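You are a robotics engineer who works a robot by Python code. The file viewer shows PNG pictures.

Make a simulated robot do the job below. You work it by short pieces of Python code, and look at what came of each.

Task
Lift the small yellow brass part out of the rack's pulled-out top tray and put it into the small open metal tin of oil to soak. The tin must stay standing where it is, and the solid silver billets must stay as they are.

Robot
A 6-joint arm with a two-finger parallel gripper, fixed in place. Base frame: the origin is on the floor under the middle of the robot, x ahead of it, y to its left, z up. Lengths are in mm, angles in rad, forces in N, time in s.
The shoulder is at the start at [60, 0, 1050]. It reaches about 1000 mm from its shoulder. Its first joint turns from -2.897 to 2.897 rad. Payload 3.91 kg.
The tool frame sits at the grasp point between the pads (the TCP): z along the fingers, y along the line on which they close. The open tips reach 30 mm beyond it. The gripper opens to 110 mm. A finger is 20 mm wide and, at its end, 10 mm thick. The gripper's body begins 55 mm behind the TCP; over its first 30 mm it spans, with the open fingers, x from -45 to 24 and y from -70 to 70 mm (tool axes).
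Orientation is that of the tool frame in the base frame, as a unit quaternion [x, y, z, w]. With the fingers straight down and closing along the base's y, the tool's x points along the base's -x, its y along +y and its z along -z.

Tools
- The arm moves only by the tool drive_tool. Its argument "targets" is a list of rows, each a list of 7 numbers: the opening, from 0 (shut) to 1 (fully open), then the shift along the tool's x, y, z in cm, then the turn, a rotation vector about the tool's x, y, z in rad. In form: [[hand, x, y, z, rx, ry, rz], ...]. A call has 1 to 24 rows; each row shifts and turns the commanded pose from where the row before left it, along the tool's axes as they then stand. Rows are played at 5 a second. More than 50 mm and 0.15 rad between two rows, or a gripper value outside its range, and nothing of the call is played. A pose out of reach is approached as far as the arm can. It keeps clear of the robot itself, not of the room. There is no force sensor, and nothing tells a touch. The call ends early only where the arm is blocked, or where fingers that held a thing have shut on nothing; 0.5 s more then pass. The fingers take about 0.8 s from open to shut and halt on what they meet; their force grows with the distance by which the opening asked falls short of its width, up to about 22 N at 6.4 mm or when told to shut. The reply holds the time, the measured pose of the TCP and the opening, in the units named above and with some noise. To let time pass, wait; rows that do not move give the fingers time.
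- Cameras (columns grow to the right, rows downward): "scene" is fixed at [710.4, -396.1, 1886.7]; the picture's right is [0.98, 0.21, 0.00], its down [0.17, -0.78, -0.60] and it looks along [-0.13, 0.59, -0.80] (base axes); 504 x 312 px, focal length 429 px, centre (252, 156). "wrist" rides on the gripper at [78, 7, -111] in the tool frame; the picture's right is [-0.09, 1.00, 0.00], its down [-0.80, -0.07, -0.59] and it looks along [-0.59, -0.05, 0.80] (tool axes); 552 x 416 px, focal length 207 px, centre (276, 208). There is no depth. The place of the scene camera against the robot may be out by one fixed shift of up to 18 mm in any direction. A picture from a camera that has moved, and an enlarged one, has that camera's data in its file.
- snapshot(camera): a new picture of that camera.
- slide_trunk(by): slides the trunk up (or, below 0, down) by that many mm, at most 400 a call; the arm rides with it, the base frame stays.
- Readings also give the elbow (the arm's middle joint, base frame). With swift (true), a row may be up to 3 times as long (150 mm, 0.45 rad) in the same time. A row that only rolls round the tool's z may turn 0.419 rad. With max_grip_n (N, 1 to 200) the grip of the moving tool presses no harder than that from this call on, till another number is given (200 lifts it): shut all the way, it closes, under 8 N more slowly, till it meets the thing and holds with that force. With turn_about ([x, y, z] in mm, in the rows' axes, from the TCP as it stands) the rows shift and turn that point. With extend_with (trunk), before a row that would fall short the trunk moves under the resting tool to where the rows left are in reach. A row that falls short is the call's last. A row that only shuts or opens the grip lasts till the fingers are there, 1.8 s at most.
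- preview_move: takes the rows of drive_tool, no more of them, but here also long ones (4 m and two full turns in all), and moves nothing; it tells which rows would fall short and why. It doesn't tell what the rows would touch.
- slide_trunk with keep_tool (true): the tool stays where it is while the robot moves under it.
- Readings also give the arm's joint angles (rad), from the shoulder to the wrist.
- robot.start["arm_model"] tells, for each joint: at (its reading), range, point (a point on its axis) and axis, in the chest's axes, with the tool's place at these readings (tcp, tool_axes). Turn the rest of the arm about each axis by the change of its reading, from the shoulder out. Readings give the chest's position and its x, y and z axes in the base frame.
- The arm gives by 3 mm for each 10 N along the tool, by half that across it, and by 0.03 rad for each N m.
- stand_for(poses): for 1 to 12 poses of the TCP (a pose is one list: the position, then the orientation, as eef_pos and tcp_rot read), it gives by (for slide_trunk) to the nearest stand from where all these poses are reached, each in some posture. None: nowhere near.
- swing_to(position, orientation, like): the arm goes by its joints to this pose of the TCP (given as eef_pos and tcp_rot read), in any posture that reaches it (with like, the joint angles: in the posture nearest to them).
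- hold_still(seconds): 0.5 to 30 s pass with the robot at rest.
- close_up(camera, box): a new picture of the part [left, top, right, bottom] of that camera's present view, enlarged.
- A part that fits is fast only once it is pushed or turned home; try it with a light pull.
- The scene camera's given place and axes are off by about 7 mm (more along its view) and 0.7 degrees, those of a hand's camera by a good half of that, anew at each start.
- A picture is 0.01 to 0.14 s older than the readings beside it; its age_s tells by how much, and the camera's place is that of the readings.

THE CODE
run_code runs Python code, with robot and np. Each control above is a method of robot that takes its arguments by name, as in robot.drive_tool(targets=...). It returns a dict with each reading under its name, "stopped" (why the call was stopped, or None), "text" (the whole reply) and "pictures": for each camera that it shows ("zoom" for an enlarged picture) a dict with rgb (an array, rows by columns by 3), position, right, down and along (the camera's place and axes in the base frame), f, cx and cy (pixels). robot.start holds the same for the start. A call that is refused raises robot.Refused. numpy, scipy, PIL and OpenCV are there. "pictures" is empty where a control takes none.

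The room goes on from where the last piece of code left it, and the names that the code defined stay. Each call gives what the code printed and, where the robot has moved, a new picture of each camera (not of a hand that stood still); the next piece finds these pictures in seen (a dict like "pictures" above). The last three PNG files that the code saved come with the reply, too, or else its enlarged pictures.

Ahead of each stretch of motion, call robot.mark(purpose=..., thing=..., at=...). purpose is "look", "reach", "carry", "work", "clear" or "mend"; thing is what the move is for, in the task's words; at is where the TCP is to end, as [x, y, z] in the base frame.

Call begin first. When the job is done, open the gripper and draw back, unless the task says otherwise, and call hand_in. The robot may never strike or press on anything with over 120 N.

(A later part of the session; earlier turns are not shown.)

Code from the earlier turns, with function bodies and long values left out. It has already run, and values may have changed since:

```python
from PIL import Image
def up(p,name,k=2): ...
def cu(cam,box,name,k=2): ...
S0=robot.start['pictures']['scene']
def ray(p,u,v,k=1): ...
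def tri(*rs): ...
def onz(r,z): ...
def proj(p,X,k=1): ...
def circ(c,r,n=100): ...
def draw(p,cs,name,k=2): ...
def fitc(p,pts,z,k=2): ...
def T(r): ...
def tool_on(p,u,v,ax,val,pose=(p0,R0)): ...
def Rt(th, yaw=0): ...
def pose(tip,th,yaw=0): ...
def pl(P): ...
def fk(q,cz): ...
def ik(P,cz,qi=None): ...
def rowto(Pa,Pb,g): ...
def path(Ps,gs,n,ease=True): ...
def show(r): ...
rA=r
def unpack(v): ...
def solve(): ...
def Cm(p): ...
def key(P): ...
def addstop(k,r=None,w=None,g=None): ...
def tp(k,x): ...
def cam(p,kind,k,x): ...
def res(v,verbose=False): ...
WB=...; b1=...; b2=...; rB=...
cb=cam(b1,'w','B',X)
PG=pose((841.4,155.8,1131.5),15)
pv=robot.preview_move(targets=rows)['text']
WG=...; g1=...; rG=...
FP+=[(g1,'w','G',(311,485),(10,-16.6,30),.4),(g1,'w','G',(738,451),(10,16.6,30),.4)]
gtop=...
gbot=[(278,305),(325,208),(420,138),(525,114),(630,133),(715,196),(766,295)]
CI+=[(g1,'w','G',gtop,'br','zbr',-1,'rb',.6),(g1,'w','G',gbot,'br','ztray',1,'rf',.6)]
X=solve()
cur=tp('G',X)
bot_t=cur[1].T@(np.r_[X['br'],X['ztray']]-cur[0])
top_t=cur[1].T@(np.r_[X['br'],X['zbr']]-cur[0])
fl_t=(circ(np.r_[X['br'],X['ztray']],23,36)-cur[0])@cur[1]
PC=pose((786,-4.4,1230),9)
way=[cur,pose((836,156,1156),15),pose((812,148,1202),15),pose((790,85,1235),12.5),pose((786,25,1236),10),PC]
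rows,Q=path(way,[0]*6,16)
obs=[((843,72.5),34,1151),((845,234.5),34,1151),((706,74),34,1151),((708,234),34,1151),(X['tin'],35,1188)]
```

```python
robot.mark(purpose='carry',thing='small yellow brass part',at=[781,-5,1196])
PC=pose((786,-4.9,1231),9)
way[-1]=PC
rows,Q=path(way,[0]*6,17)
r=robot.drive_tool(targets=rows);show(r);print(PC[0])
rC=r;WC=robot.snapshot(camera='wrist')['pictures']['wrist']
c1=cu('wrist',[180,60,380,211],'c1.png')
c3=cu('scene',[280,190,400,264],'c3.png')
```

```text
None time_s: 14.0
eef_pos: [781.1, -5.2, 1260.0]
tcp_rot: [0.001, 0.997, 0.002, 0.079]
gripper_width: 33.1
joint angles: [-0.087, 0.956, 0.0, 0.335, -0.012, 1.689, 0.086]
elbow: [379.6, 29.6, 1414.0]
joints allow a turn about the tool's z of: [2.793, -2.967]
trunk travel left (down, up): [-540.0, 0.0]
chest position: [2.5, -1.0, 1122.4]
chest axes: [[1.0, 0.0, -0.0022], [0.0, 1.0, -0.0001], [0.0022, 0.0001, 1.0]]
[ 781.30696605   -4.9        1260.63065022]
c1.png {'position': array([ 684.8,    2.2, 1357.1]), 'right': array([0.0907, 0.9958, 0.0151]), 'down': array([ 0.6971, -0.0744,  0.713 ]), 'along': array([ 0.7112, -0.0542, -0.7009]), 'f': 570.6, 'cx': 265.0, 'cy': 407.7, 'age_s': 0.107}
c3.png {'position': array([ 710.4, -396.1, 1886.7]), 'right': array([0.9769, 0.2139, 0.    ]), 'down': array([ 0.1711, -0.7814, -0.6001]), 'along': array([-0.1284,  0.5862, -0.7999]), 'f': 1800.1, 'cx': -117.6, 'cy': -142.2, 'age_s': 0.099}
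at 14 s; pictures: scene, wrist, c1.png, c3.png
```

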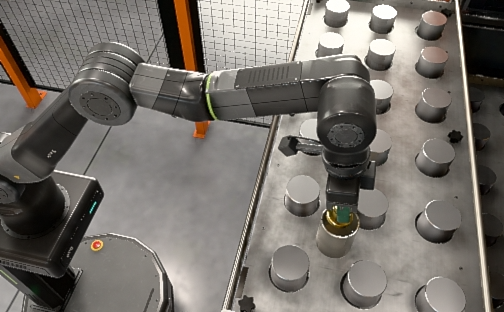

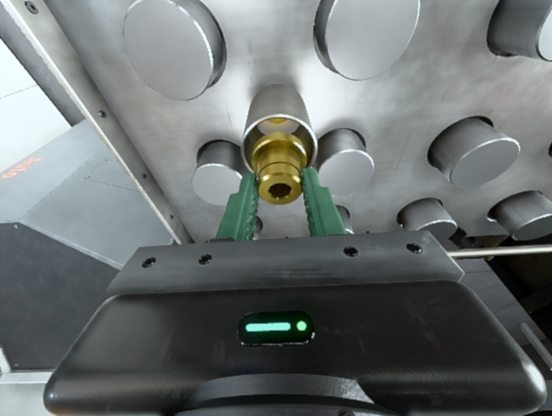

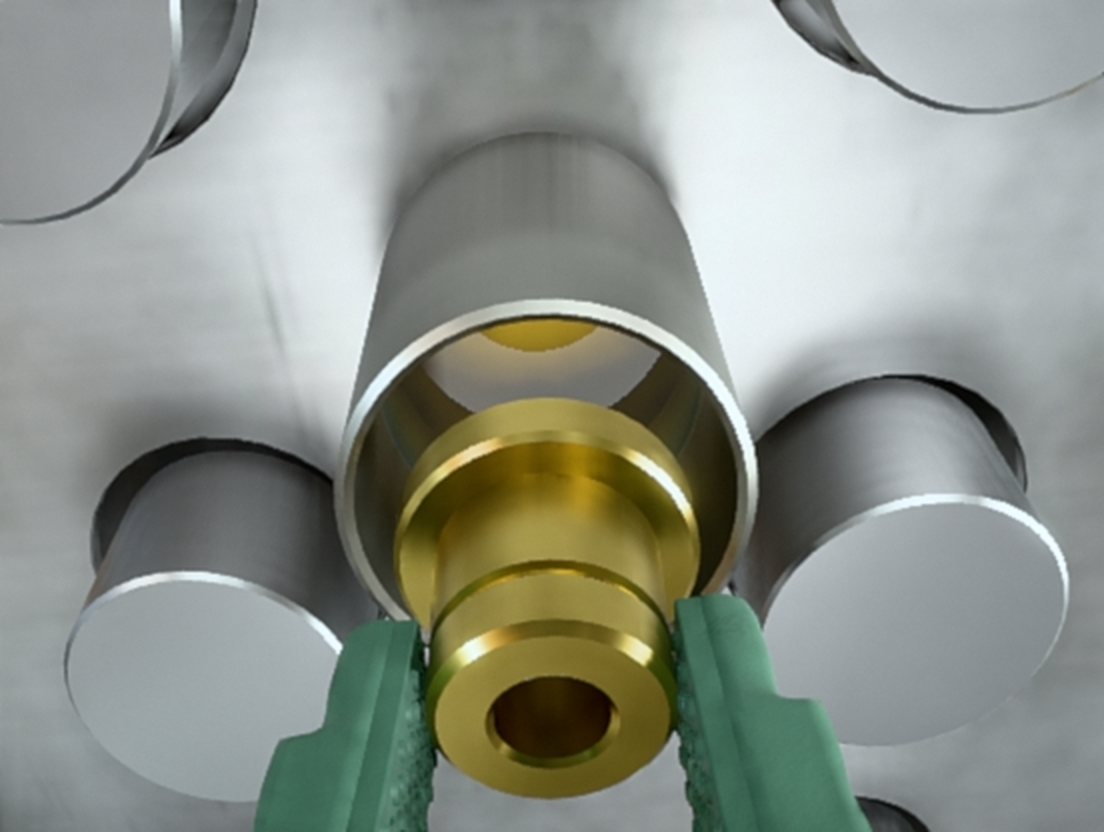

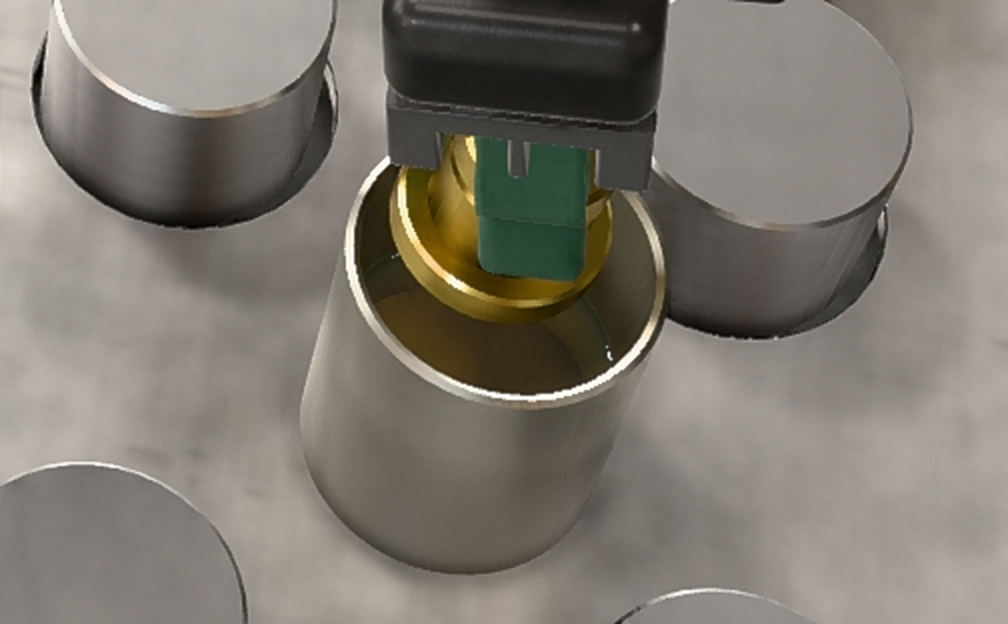

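```python
addstop('C',rC,WC)
FP+=[(c1,'w','C',(419,621),(10,-16.6,30),.5),(c1,'w','C',(675,600),(10,16.6,30),.5)]
CI+=[(c1,'w','C',[(333,495),(348,420),(390,360),(460,315),(545,298),(630,312),(700,355),(745,420),(759,485),(745,555),(345,560),(380,607)],'tin','ztin',0,'rto',.4),
(c1,'w','C',[(353,495),(368,425),(405,372),(465,332),(545,315),(625,329),(690,370),(728,425),(740,485),(728,545),(365,555),(395,600)],'tin','ztin',0,'rti',.4),
(c1,'w','C',[(400,212),(440,168),(490,139),(540,131),(595,141),(645,172),(672,205)],'tin','ztray',0,'rto',.6)]
X=solve()
cur=tp('C',X);print('true',cur[0],cur[0]+30*cur[1][:,2],cur[1].round(3))
rr=rC;print((np.array(rr['chest position'])+np.array(rr['chest axes']).T@fk(np.array(rr['joint angles']),0)[0]).round(1))
cc=cam(c1,'w','C',X)
draw(cc,[((*X['tin'],X['ztin'][0]),35),((*X['tin'],X['ztin'][0]),31.9),((*X['tin'],X['ztray'][0]+3),31.9)],'o.png')
cg=cam(g1,'w','G',X)
for q in [(311,485),(240,486),(200,505),(175,550),(152,660),(125,675),(78,686),(38,830),(738,451),(810,441),(855,452),(885,510),(910,608),(930,615),(980,619),(1058,830)]: print(q,tool_on(cg,*q,0,10,tp('G',X)))
c2=cu('wrist',[222,120,342,210],'c2.png')
```

```text
[0.6, 0.5, 0.3, 0.8, 0.6, 0.5, 0.5, 0.6, 0.5, 0.1, 0.7, 0.3, 0.6, 0.2, 0.1, 0.3, 0.4, 0.3, 0.5, 0.3, 0.1, 0.2, 0.4, 0.2, 0.2, 0.3, 0.3, 0.7, 0.5, 0.4, 0.5, 0.7, 0.3, 0.3, 0.4, 0.4, 0.4, 0.4, 0.4, 0.5, 0.3, 0.3, 0.5, 0.6, 0.5, 0.1, 0.3, 0.4, 0.7, 0.6, 0.4, 0.2, 0.2, 0.1, 0.1, 0.1, 0.1, 0.4, 0.4]
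sp [  3.1 -10.6  -6.5] [2.8 1.9 2. ]
sr [0.0036 0.0041 0.009 ] [0.0024 0.0028 0.0027]
wp [ 0.6 -1.7 -1.2] [0.5 0.4 0.7]
wr [0.0062 0.0074 0.0023] [0.002  0.0022 0.0024]
tin [783.9  -4.8] [0.7 0.5]
br [840. 155.] [0.9 0.5]
ztray [1103.2] [1.]
ztin [1188.] [0.8]
zbr [1144.6] [0.9]
zbil [1151.3] [0.9]
rto [35.] [0.1]
rti [31.9] [0.1]
rb [17.] [0.1]
rf [22.8] [0.2]
b21 [709.6 556.2] [2.3 3.2]
b22 [844.1 557.7] [2.5 3.2]
b13 [980.3 716.8] [3.  3.9]
b52 [842.8  71.9] [0.8 0.6]
b51 [705.5  73.3] [1.6 1.6]
b42 [844.9 233.6] [1.  0.8]
rbil [34.] [0.1]
dp0 [-0.4  1.3  0.1] [0.8 0.8 0.8]
dr0 [ 0. -0. -0.] [0. 0. 0.]
g0 [0.9] [0.3]
dpA [-0.9 -0.6  0.8] [0.5 0.5 0.5]
drA [-0.  0. -0.] [0. 0. 0.]
gA [0.8] [0.3]
dpB [-0.4 -0.2 -0.5] [0.5 0.5 0.5]
drB [ 0.  0. -0.] [0. 0. 0.]
gB [0.8] [0.3]
dpG [-1.5  1.  -0.1] [0.6 0.5 0.6]
drG [-0.  0. -0.] [0. 0. 0.]
gG [0.8] [0.3]
dpC [-0.6  0.1 -0.6] [0.6 0.5 0.6]
drC [-0.  0. -0.] [0. 0. 0.]
gC [0.8] [0.3]
true [ 780.47800264   -5.09250375 1259.39357784] [ 785.17817686   -5.00386216 1229.76419201] [[-0.988  0.003  0.157]
 [ 0.003  1.     0.003]
 [-0.157  0.003 -0.988]]
[ 781.    -6.1 1259.4]
(311, 485) [ 10.  -17.4  29.7]
(240, 486) [ 10.  -23.4  30.6]
(200, 505) [ 10.  -26.4  27.7]
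(175, 550) [ 10.  -27.3  20.1]
(152, 660) [ 10.  -26.6   3.6]
(125, 675) [ 10.  -28.2   1.9]
(78, 686) [ 10.  -31.4   0.8]
(38, 830) [ 10.  -30.7 -16.2]
(738, 451) [10.  17.5 29.7]
(810, 441) [10.  23.4 30.5]
(855, 452) [10.  26.6 27.9]
(885, 510) [10.  27.4 17.7]
(910, 608) [10.  26.9  3.1]
(930, 615) [10.  28.   1.9]
(980, 619) [10.  31.2  0.9]
(1058, 830) [ 10.   31.  -23.2]
c2.png {'position': array([ 684.8,    2.2, 1357.1]), 'right': array([0.0907, 0.9958, 0.0151]), 'down': array([ 0.6971, -0.0744,  0.713 ]), 'along': array([ 0.7112, -0.0542, -0.7009]), 'f': 952.8, 'cx': 248.4, 'cy': 405.8, 'age_s': 0.107}
at 14 s; pictures: o.png, c2.png
```

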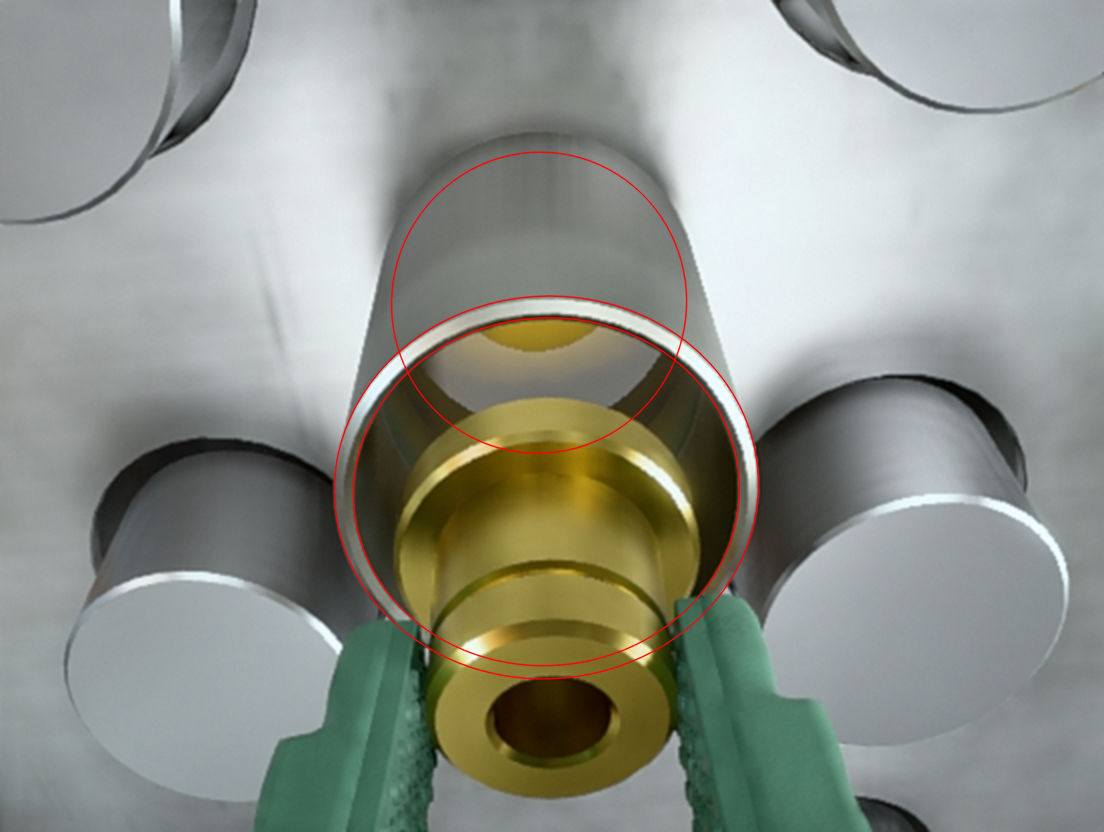

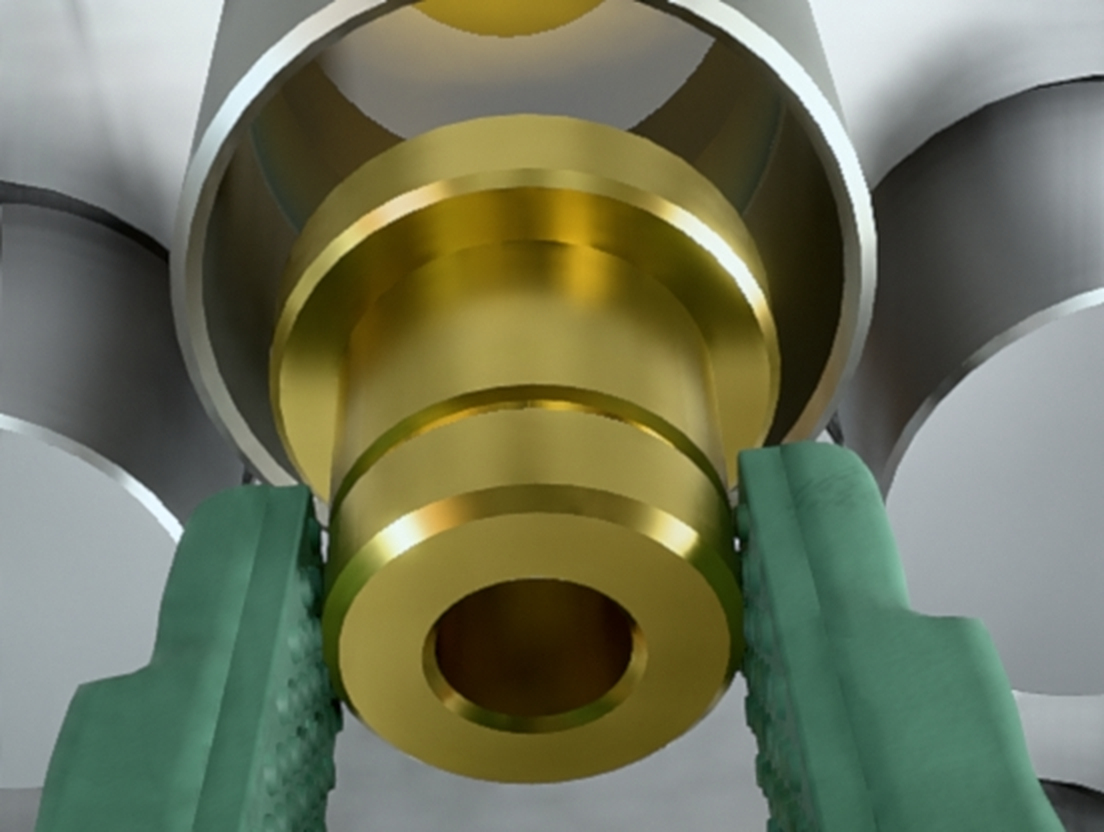

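```python
PD=pose((785.5,-4.8,1166),9)
robot.mark(purpose='carry',thing='small yellow brass part',at=PD[0].round().tolist())
rows,Q=path([cur,(PD[0],cur[1])],[0,0],8)
r=robot.drive_tool(targets=rows);show(r);print(PD[0])
rD=r;WD=robot.snapshot(camera='wrist')['pictures']['wrist']
d1=cu('wrist',[200,115,360,236],'d1.png')
d3=cu('scene',[280,190,400,264],'d3.png')
```

```text
None time_s: 16.0
eef_pos: [781.1, -6.6, 1194.1]
tcp_rot: [0.001, 0.997, 0.001, 0.079]
gripper_width: 33.1
joint angles: [-0.086, 0.944, 0.0, 0.534, -0.012, 1.501, 0.087]
elbow: [378.8, 25.5, 1414.8]
joints allow a turn about the tool's z of: [2.793, -2.967]
trunk travel left (down, up): [-540.0, 0.0]
chest position: [2.6, -1.0, 1122.4]
chest axes: [[1.0, 0.0, -0.0023], [0.0, 1.0, -0.0001], [0.0023, 0.0001, 1.0]]
[ 780.80696605   -4.8        1195.63065022]
d1.png {'position': array([ 684.2,    2.4, 1292.8]), 'right': array([0.0883, 0.9959, 0.0158]), 'down': array([ 0.6961, -0.073 ,  0.7143]), 'along': array([ 0.7125, -0.0521, -0.6998]), 'f': 712.1, 'cx': 262.2, 'cy': 319.7, 'age_s': 0.082}
d3.png {'position': array([ 710.4, -396.1, 1886.7]), 'right': array([0.9769, 0.2139, 0.    ]), 'down': array([ 0.1711, -0.7814, -0.6001]), 'along': array([-0.1284,  0.5862, -0.7999]), 'f': 1800.1, 'cx': -117.6, 'cy': -142.2, 'age_s': 0.108}
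at 16 s; pictures: scene, wrist, d1.png, d3.png
```

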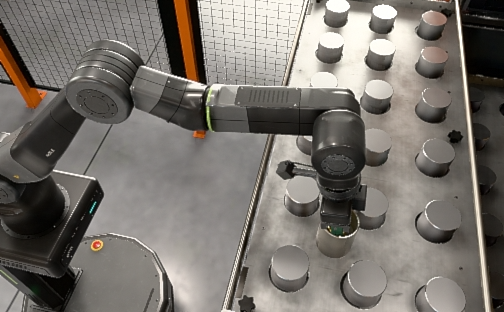

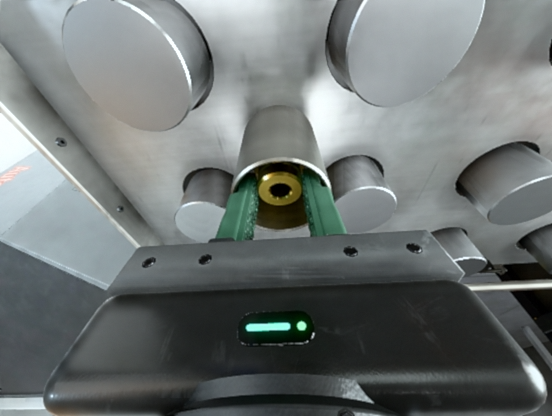

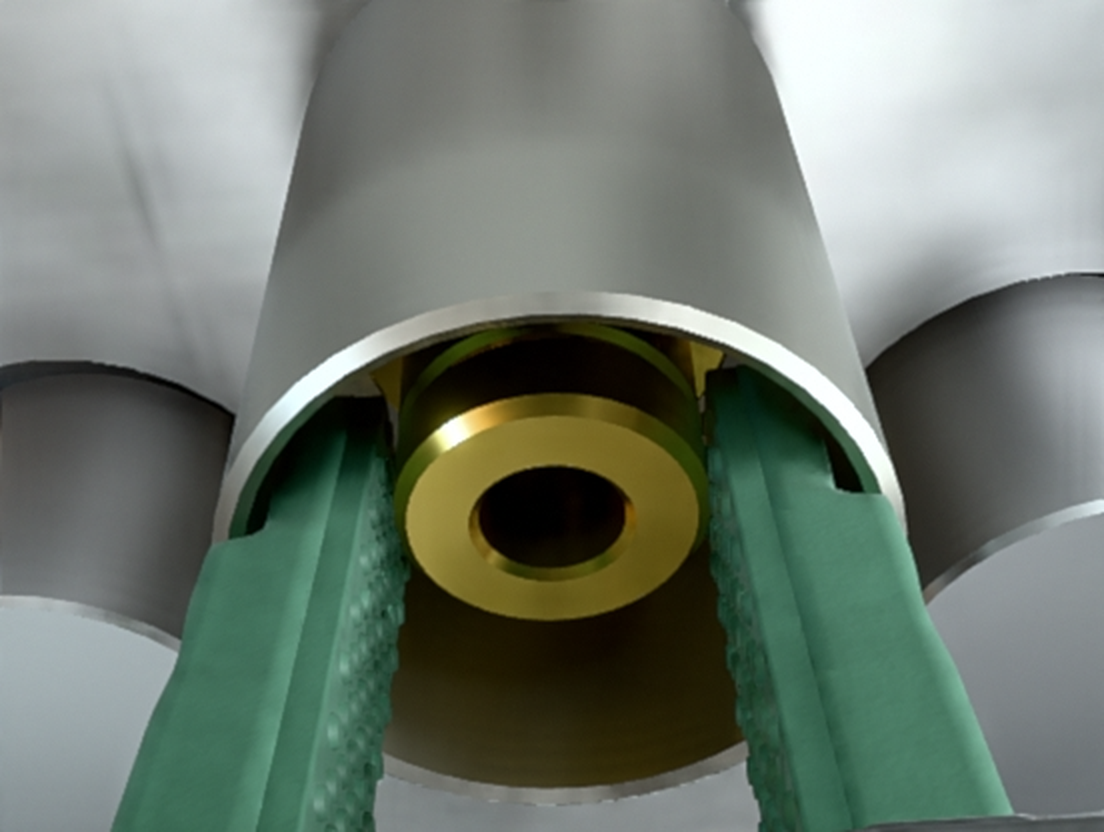

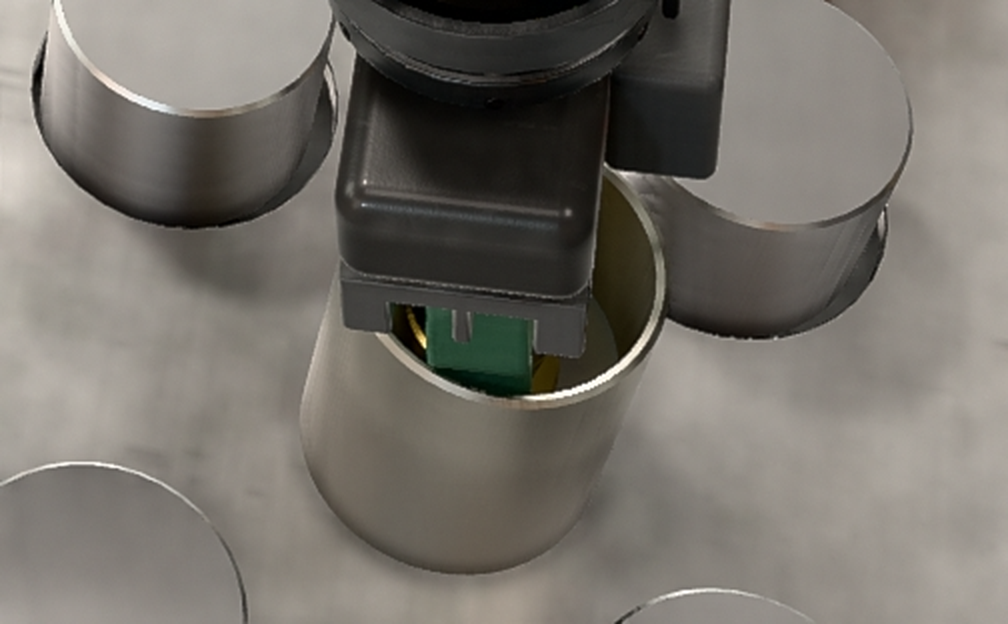

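```python
robot.mark(purpose='clear',thing='small yellow brass part',at=PD[0].round().tolist())
g=36.8/110
r=robot.drive_tool(targets=[[g,0,0,0,0,0,0]]);show(r)
e1=cu('wrist',[200,115,360,236],'e1.png')
e3=cu('scene',[280,190,400,264],'e3.png')
```

```text
None time_s: 16.8
eef_pos: [780.3, -4.7, 1195.5]
tcp_rot: [0.001, 0.997, 0.001, 0.079]
gripper_width: 37.3
joint angles: [-0.086, 0.944, 0.0, 0.536, -0.012, 1.503, 0.087]
elbow: [378.8, 25.5, 1414.8]
joints allow a turn about the tool's z of: [2.793, -2.967]
trunk travel left (down, up): [-540.0, 0.0]
chest position: [2.2, -1.1, 1122.4]
chest axes: [[1.0, 0.0, -0.002], [0.0, 1.0, -0.0001], [0.002, 0.0001, 1.0]]
e1.png {'position': array([ 684.3,    2.1, 1292.8]), 'right': array([0.0882, 0.9959, 0.0156]), 'down': array([ 0.6966, -0.0729,  0.7136]), 'along': array([ 0.712 , -0.052 , -0.7003]), 'f': 712.1, 'cx': 262.2, 'cy': 319.7, 'age_s': 0.093}
e3.png {'position': array([ 710.4, -396.1, 1886.7]), 'right': array([0.9769, 0.2139, 0.    ]), 'down': array([ 0.1711, -0.7814, -0.6001]), 'along': array([-0.1284,  0.5862, -0.7999]), 'f': 1800.1, 'cx': -117.6, 'cy': -142.2, 'age_s': 0.088}
at 18 s; pictures: scene, wrist, e1.png, e3.png
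```

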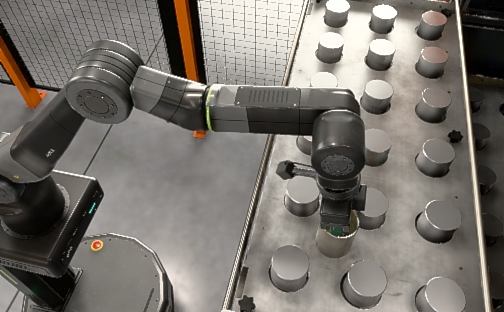

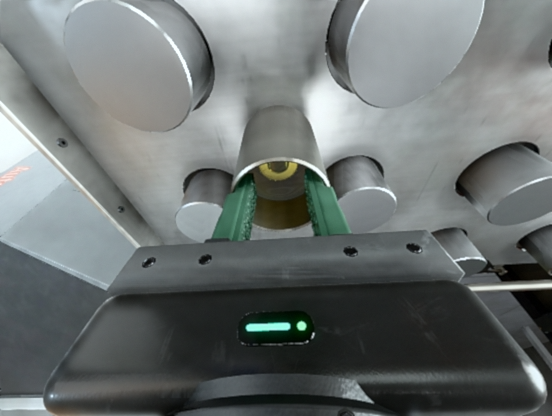

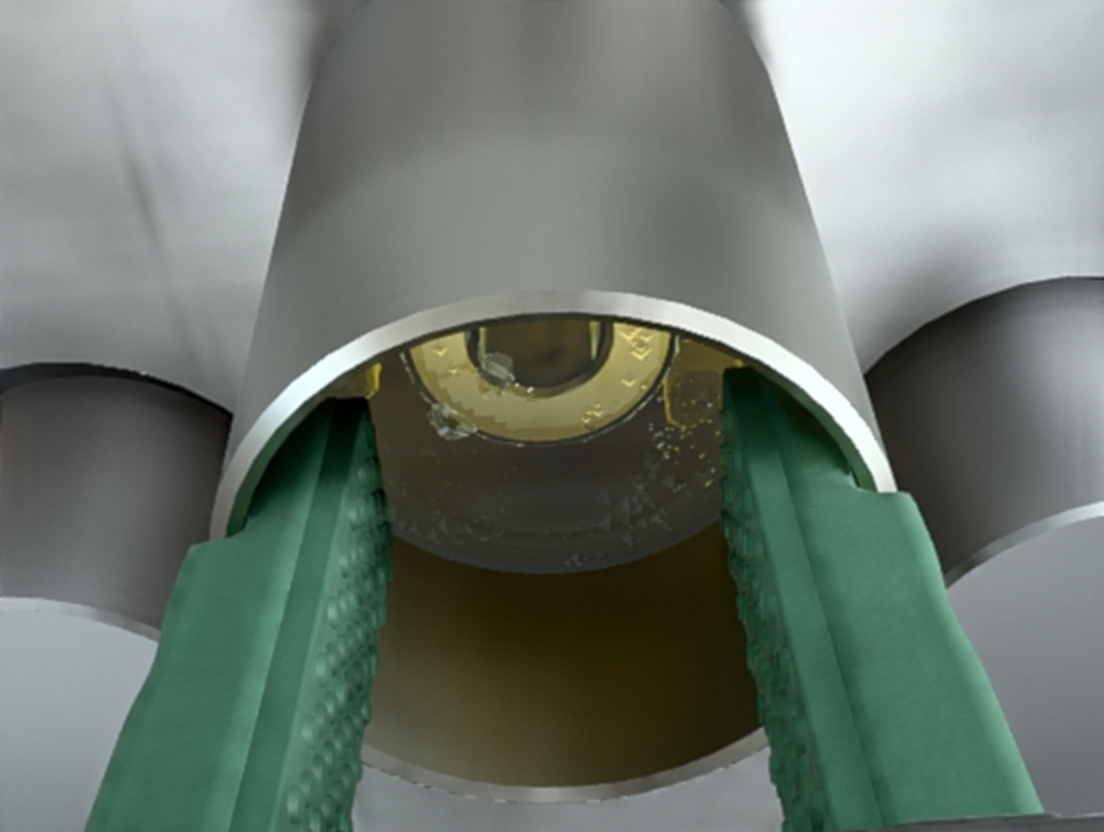

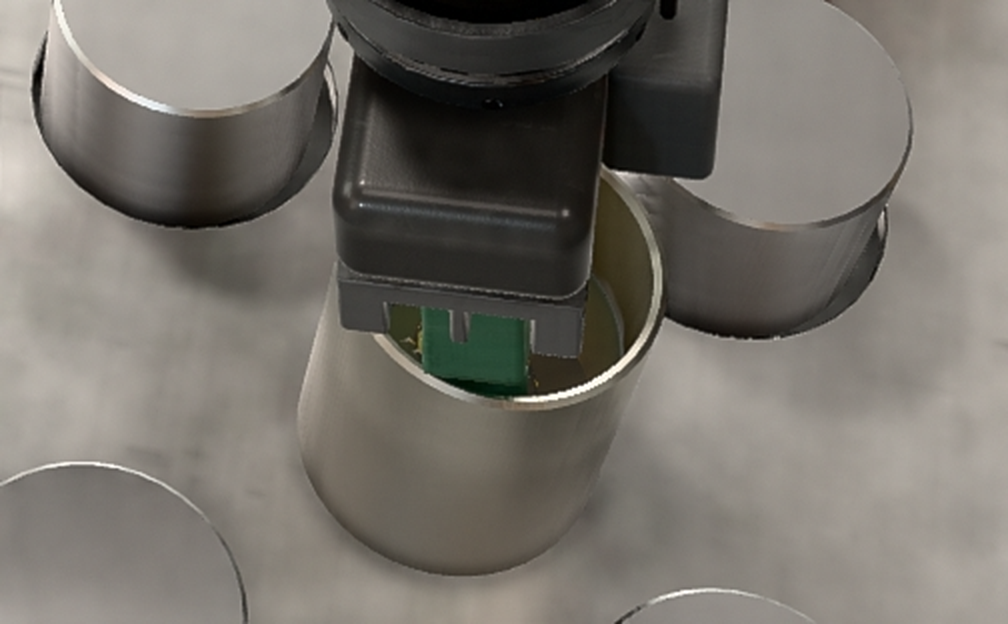

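```python
cur2=(PD[0],cur[1])
PE=pose((660,-5,1320),9)
robot.mark(purpose='clear',thing='small open metal tin of oil',at=PE[0].round().tolist())
offs=[(0,0,0),(-.4,0,5),(-1.1,0,14),(-2,0,27),(-5,0,45),(-16,0,67),(-37,0,90),(-64,0,112),(-90,0,131),(-110,0,144),(-121,0,151),(-125,0,154)]
gs=[g,g,g,g,g,.5,.68,.85,1,1,1]
Qs=[(cur2[0]+np.array(o),cur2[1]) for o in offs]
rows=[rowto(Qs[i],Qs[i+1],gs[i]) for i in range(len(gs))]
pv=robot.preview_move(targets=rows)['text'];print(pv)
if 'every row' in pv:
    r=robot.drive_tool(targets=rows);show(r)
    h1=cu('wrist',[220,110,340,200],'h1.png')
    h3=cu('scene',[286,197,388,261],'h3.png')
    SF=robot.snapshot(camera='scene')['pictures']['scene']
    Image.fromarray(np.hstack([S0['rgb'][:,220:],SF['rgb'][:,220:]]).astype(np.uint8)).resize((284*2*2,624),Image.LANCZOS).save('cmp.png')
```

```text
every row is in reach
None time_s: 20.6
eef_pos: [655.8, -4.7, 1348.8]
tcp_rot: [0.001, 0.997, 0.002, 0.079]
gripper_width: 110.0
joint angles: [-0.106, 0.588, 0.0, 0.726, -0.016, 1.665, 0.106]
elbow: [256.5, 21.8, 1507.7]
joints allow a turn about the tool's z of: [2.793, -2.967]
trunk travel left (down, up): [-540.0, 0.0]
chest position: [0.9, 0.1, 1122.8]
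chest axes: [[1.0, 0.0, -0.0014], [0.0, 1.0, -0.0001], [0.0014, 0.0001, 1.0]]
h1.png {'position': array([ 560. ,    3. , 1446.4]), 'right': array([0.0904, 0.9958, 0.0165]), 'down': array([ 0.6941, -0.0749,  0.7159]), 'along': array([ 0.7141, -0.0533, -0.698 ]), 'f': 952.8, 'cx': 257.6, 'cy': 451.8, 'age_s': 0.086}
h3.png {'position': array([ 710.4, -396.1, 1886.7]), 'right': array([0.9769, 0.2139, 0.    ]), 'down': array([ 0.1711, -0.7814, -0.6001]), 'along': array([-0.1284,  0.5862, -0.7999]), 'f': 2089.5, 'cx': -162.4, 'cy': -199.9, 'age_s': 0.111}
at 21 s; pictures: scene, wrist, h1.png, h3.png, cmp.png
```

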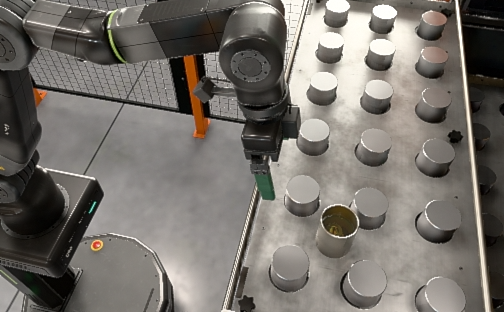

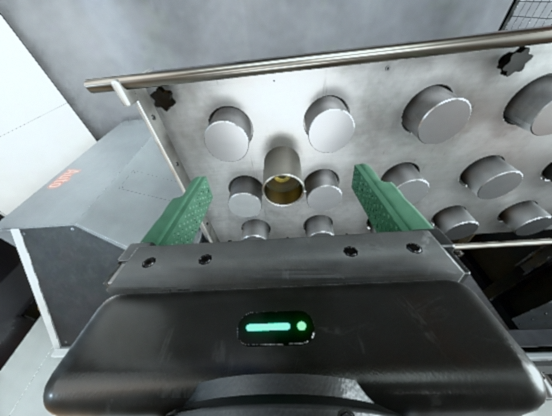

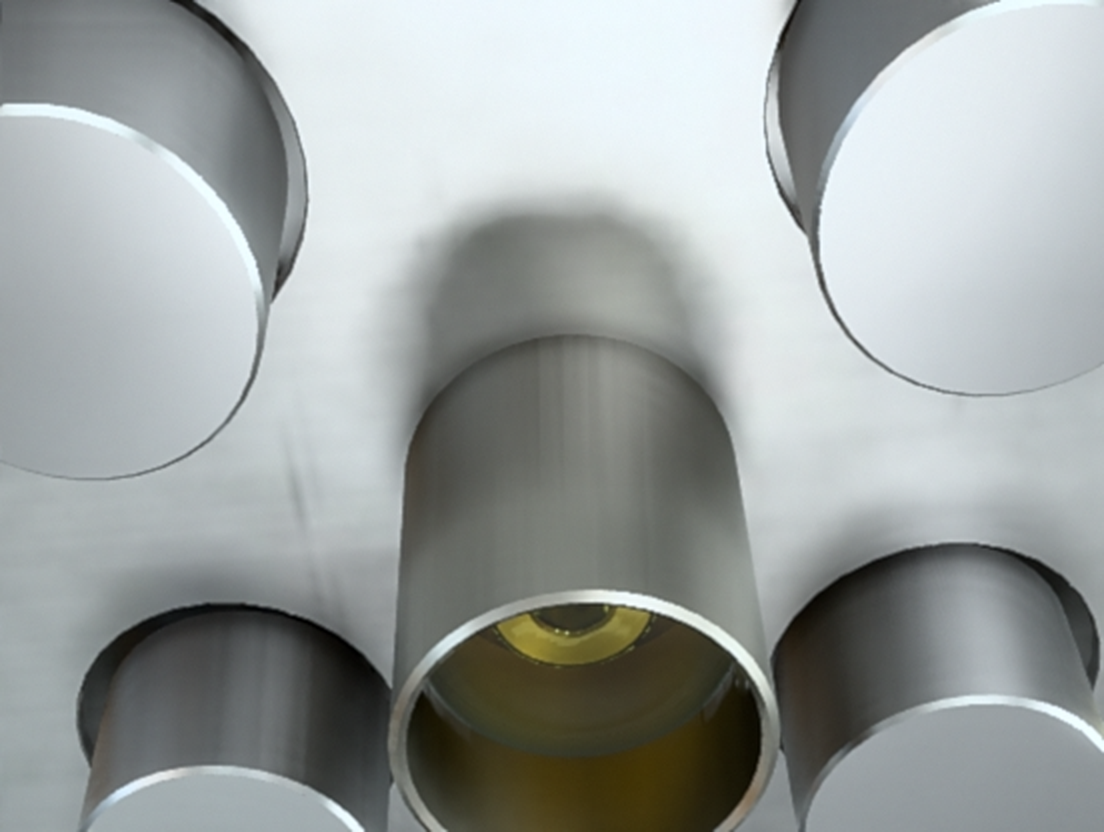

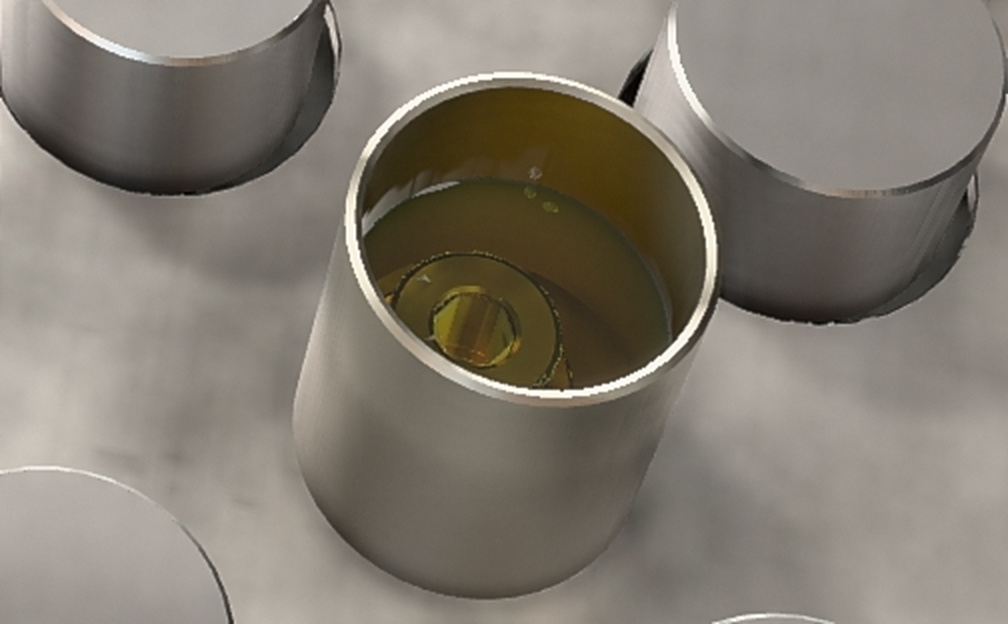

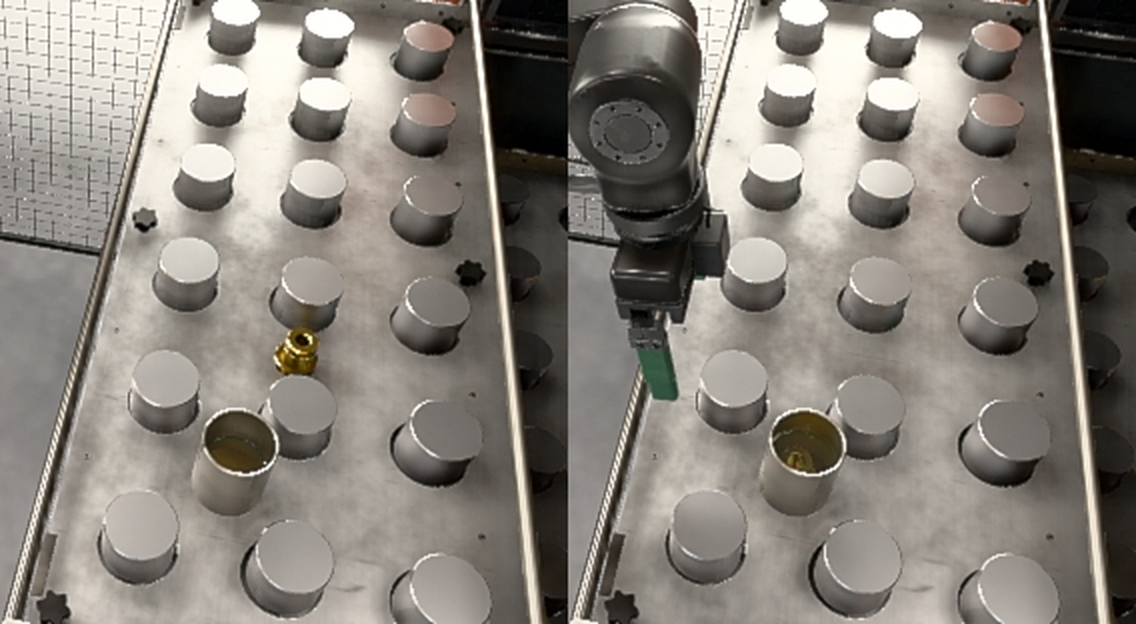

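Request:
hand_in()

```text
Handed in.
```

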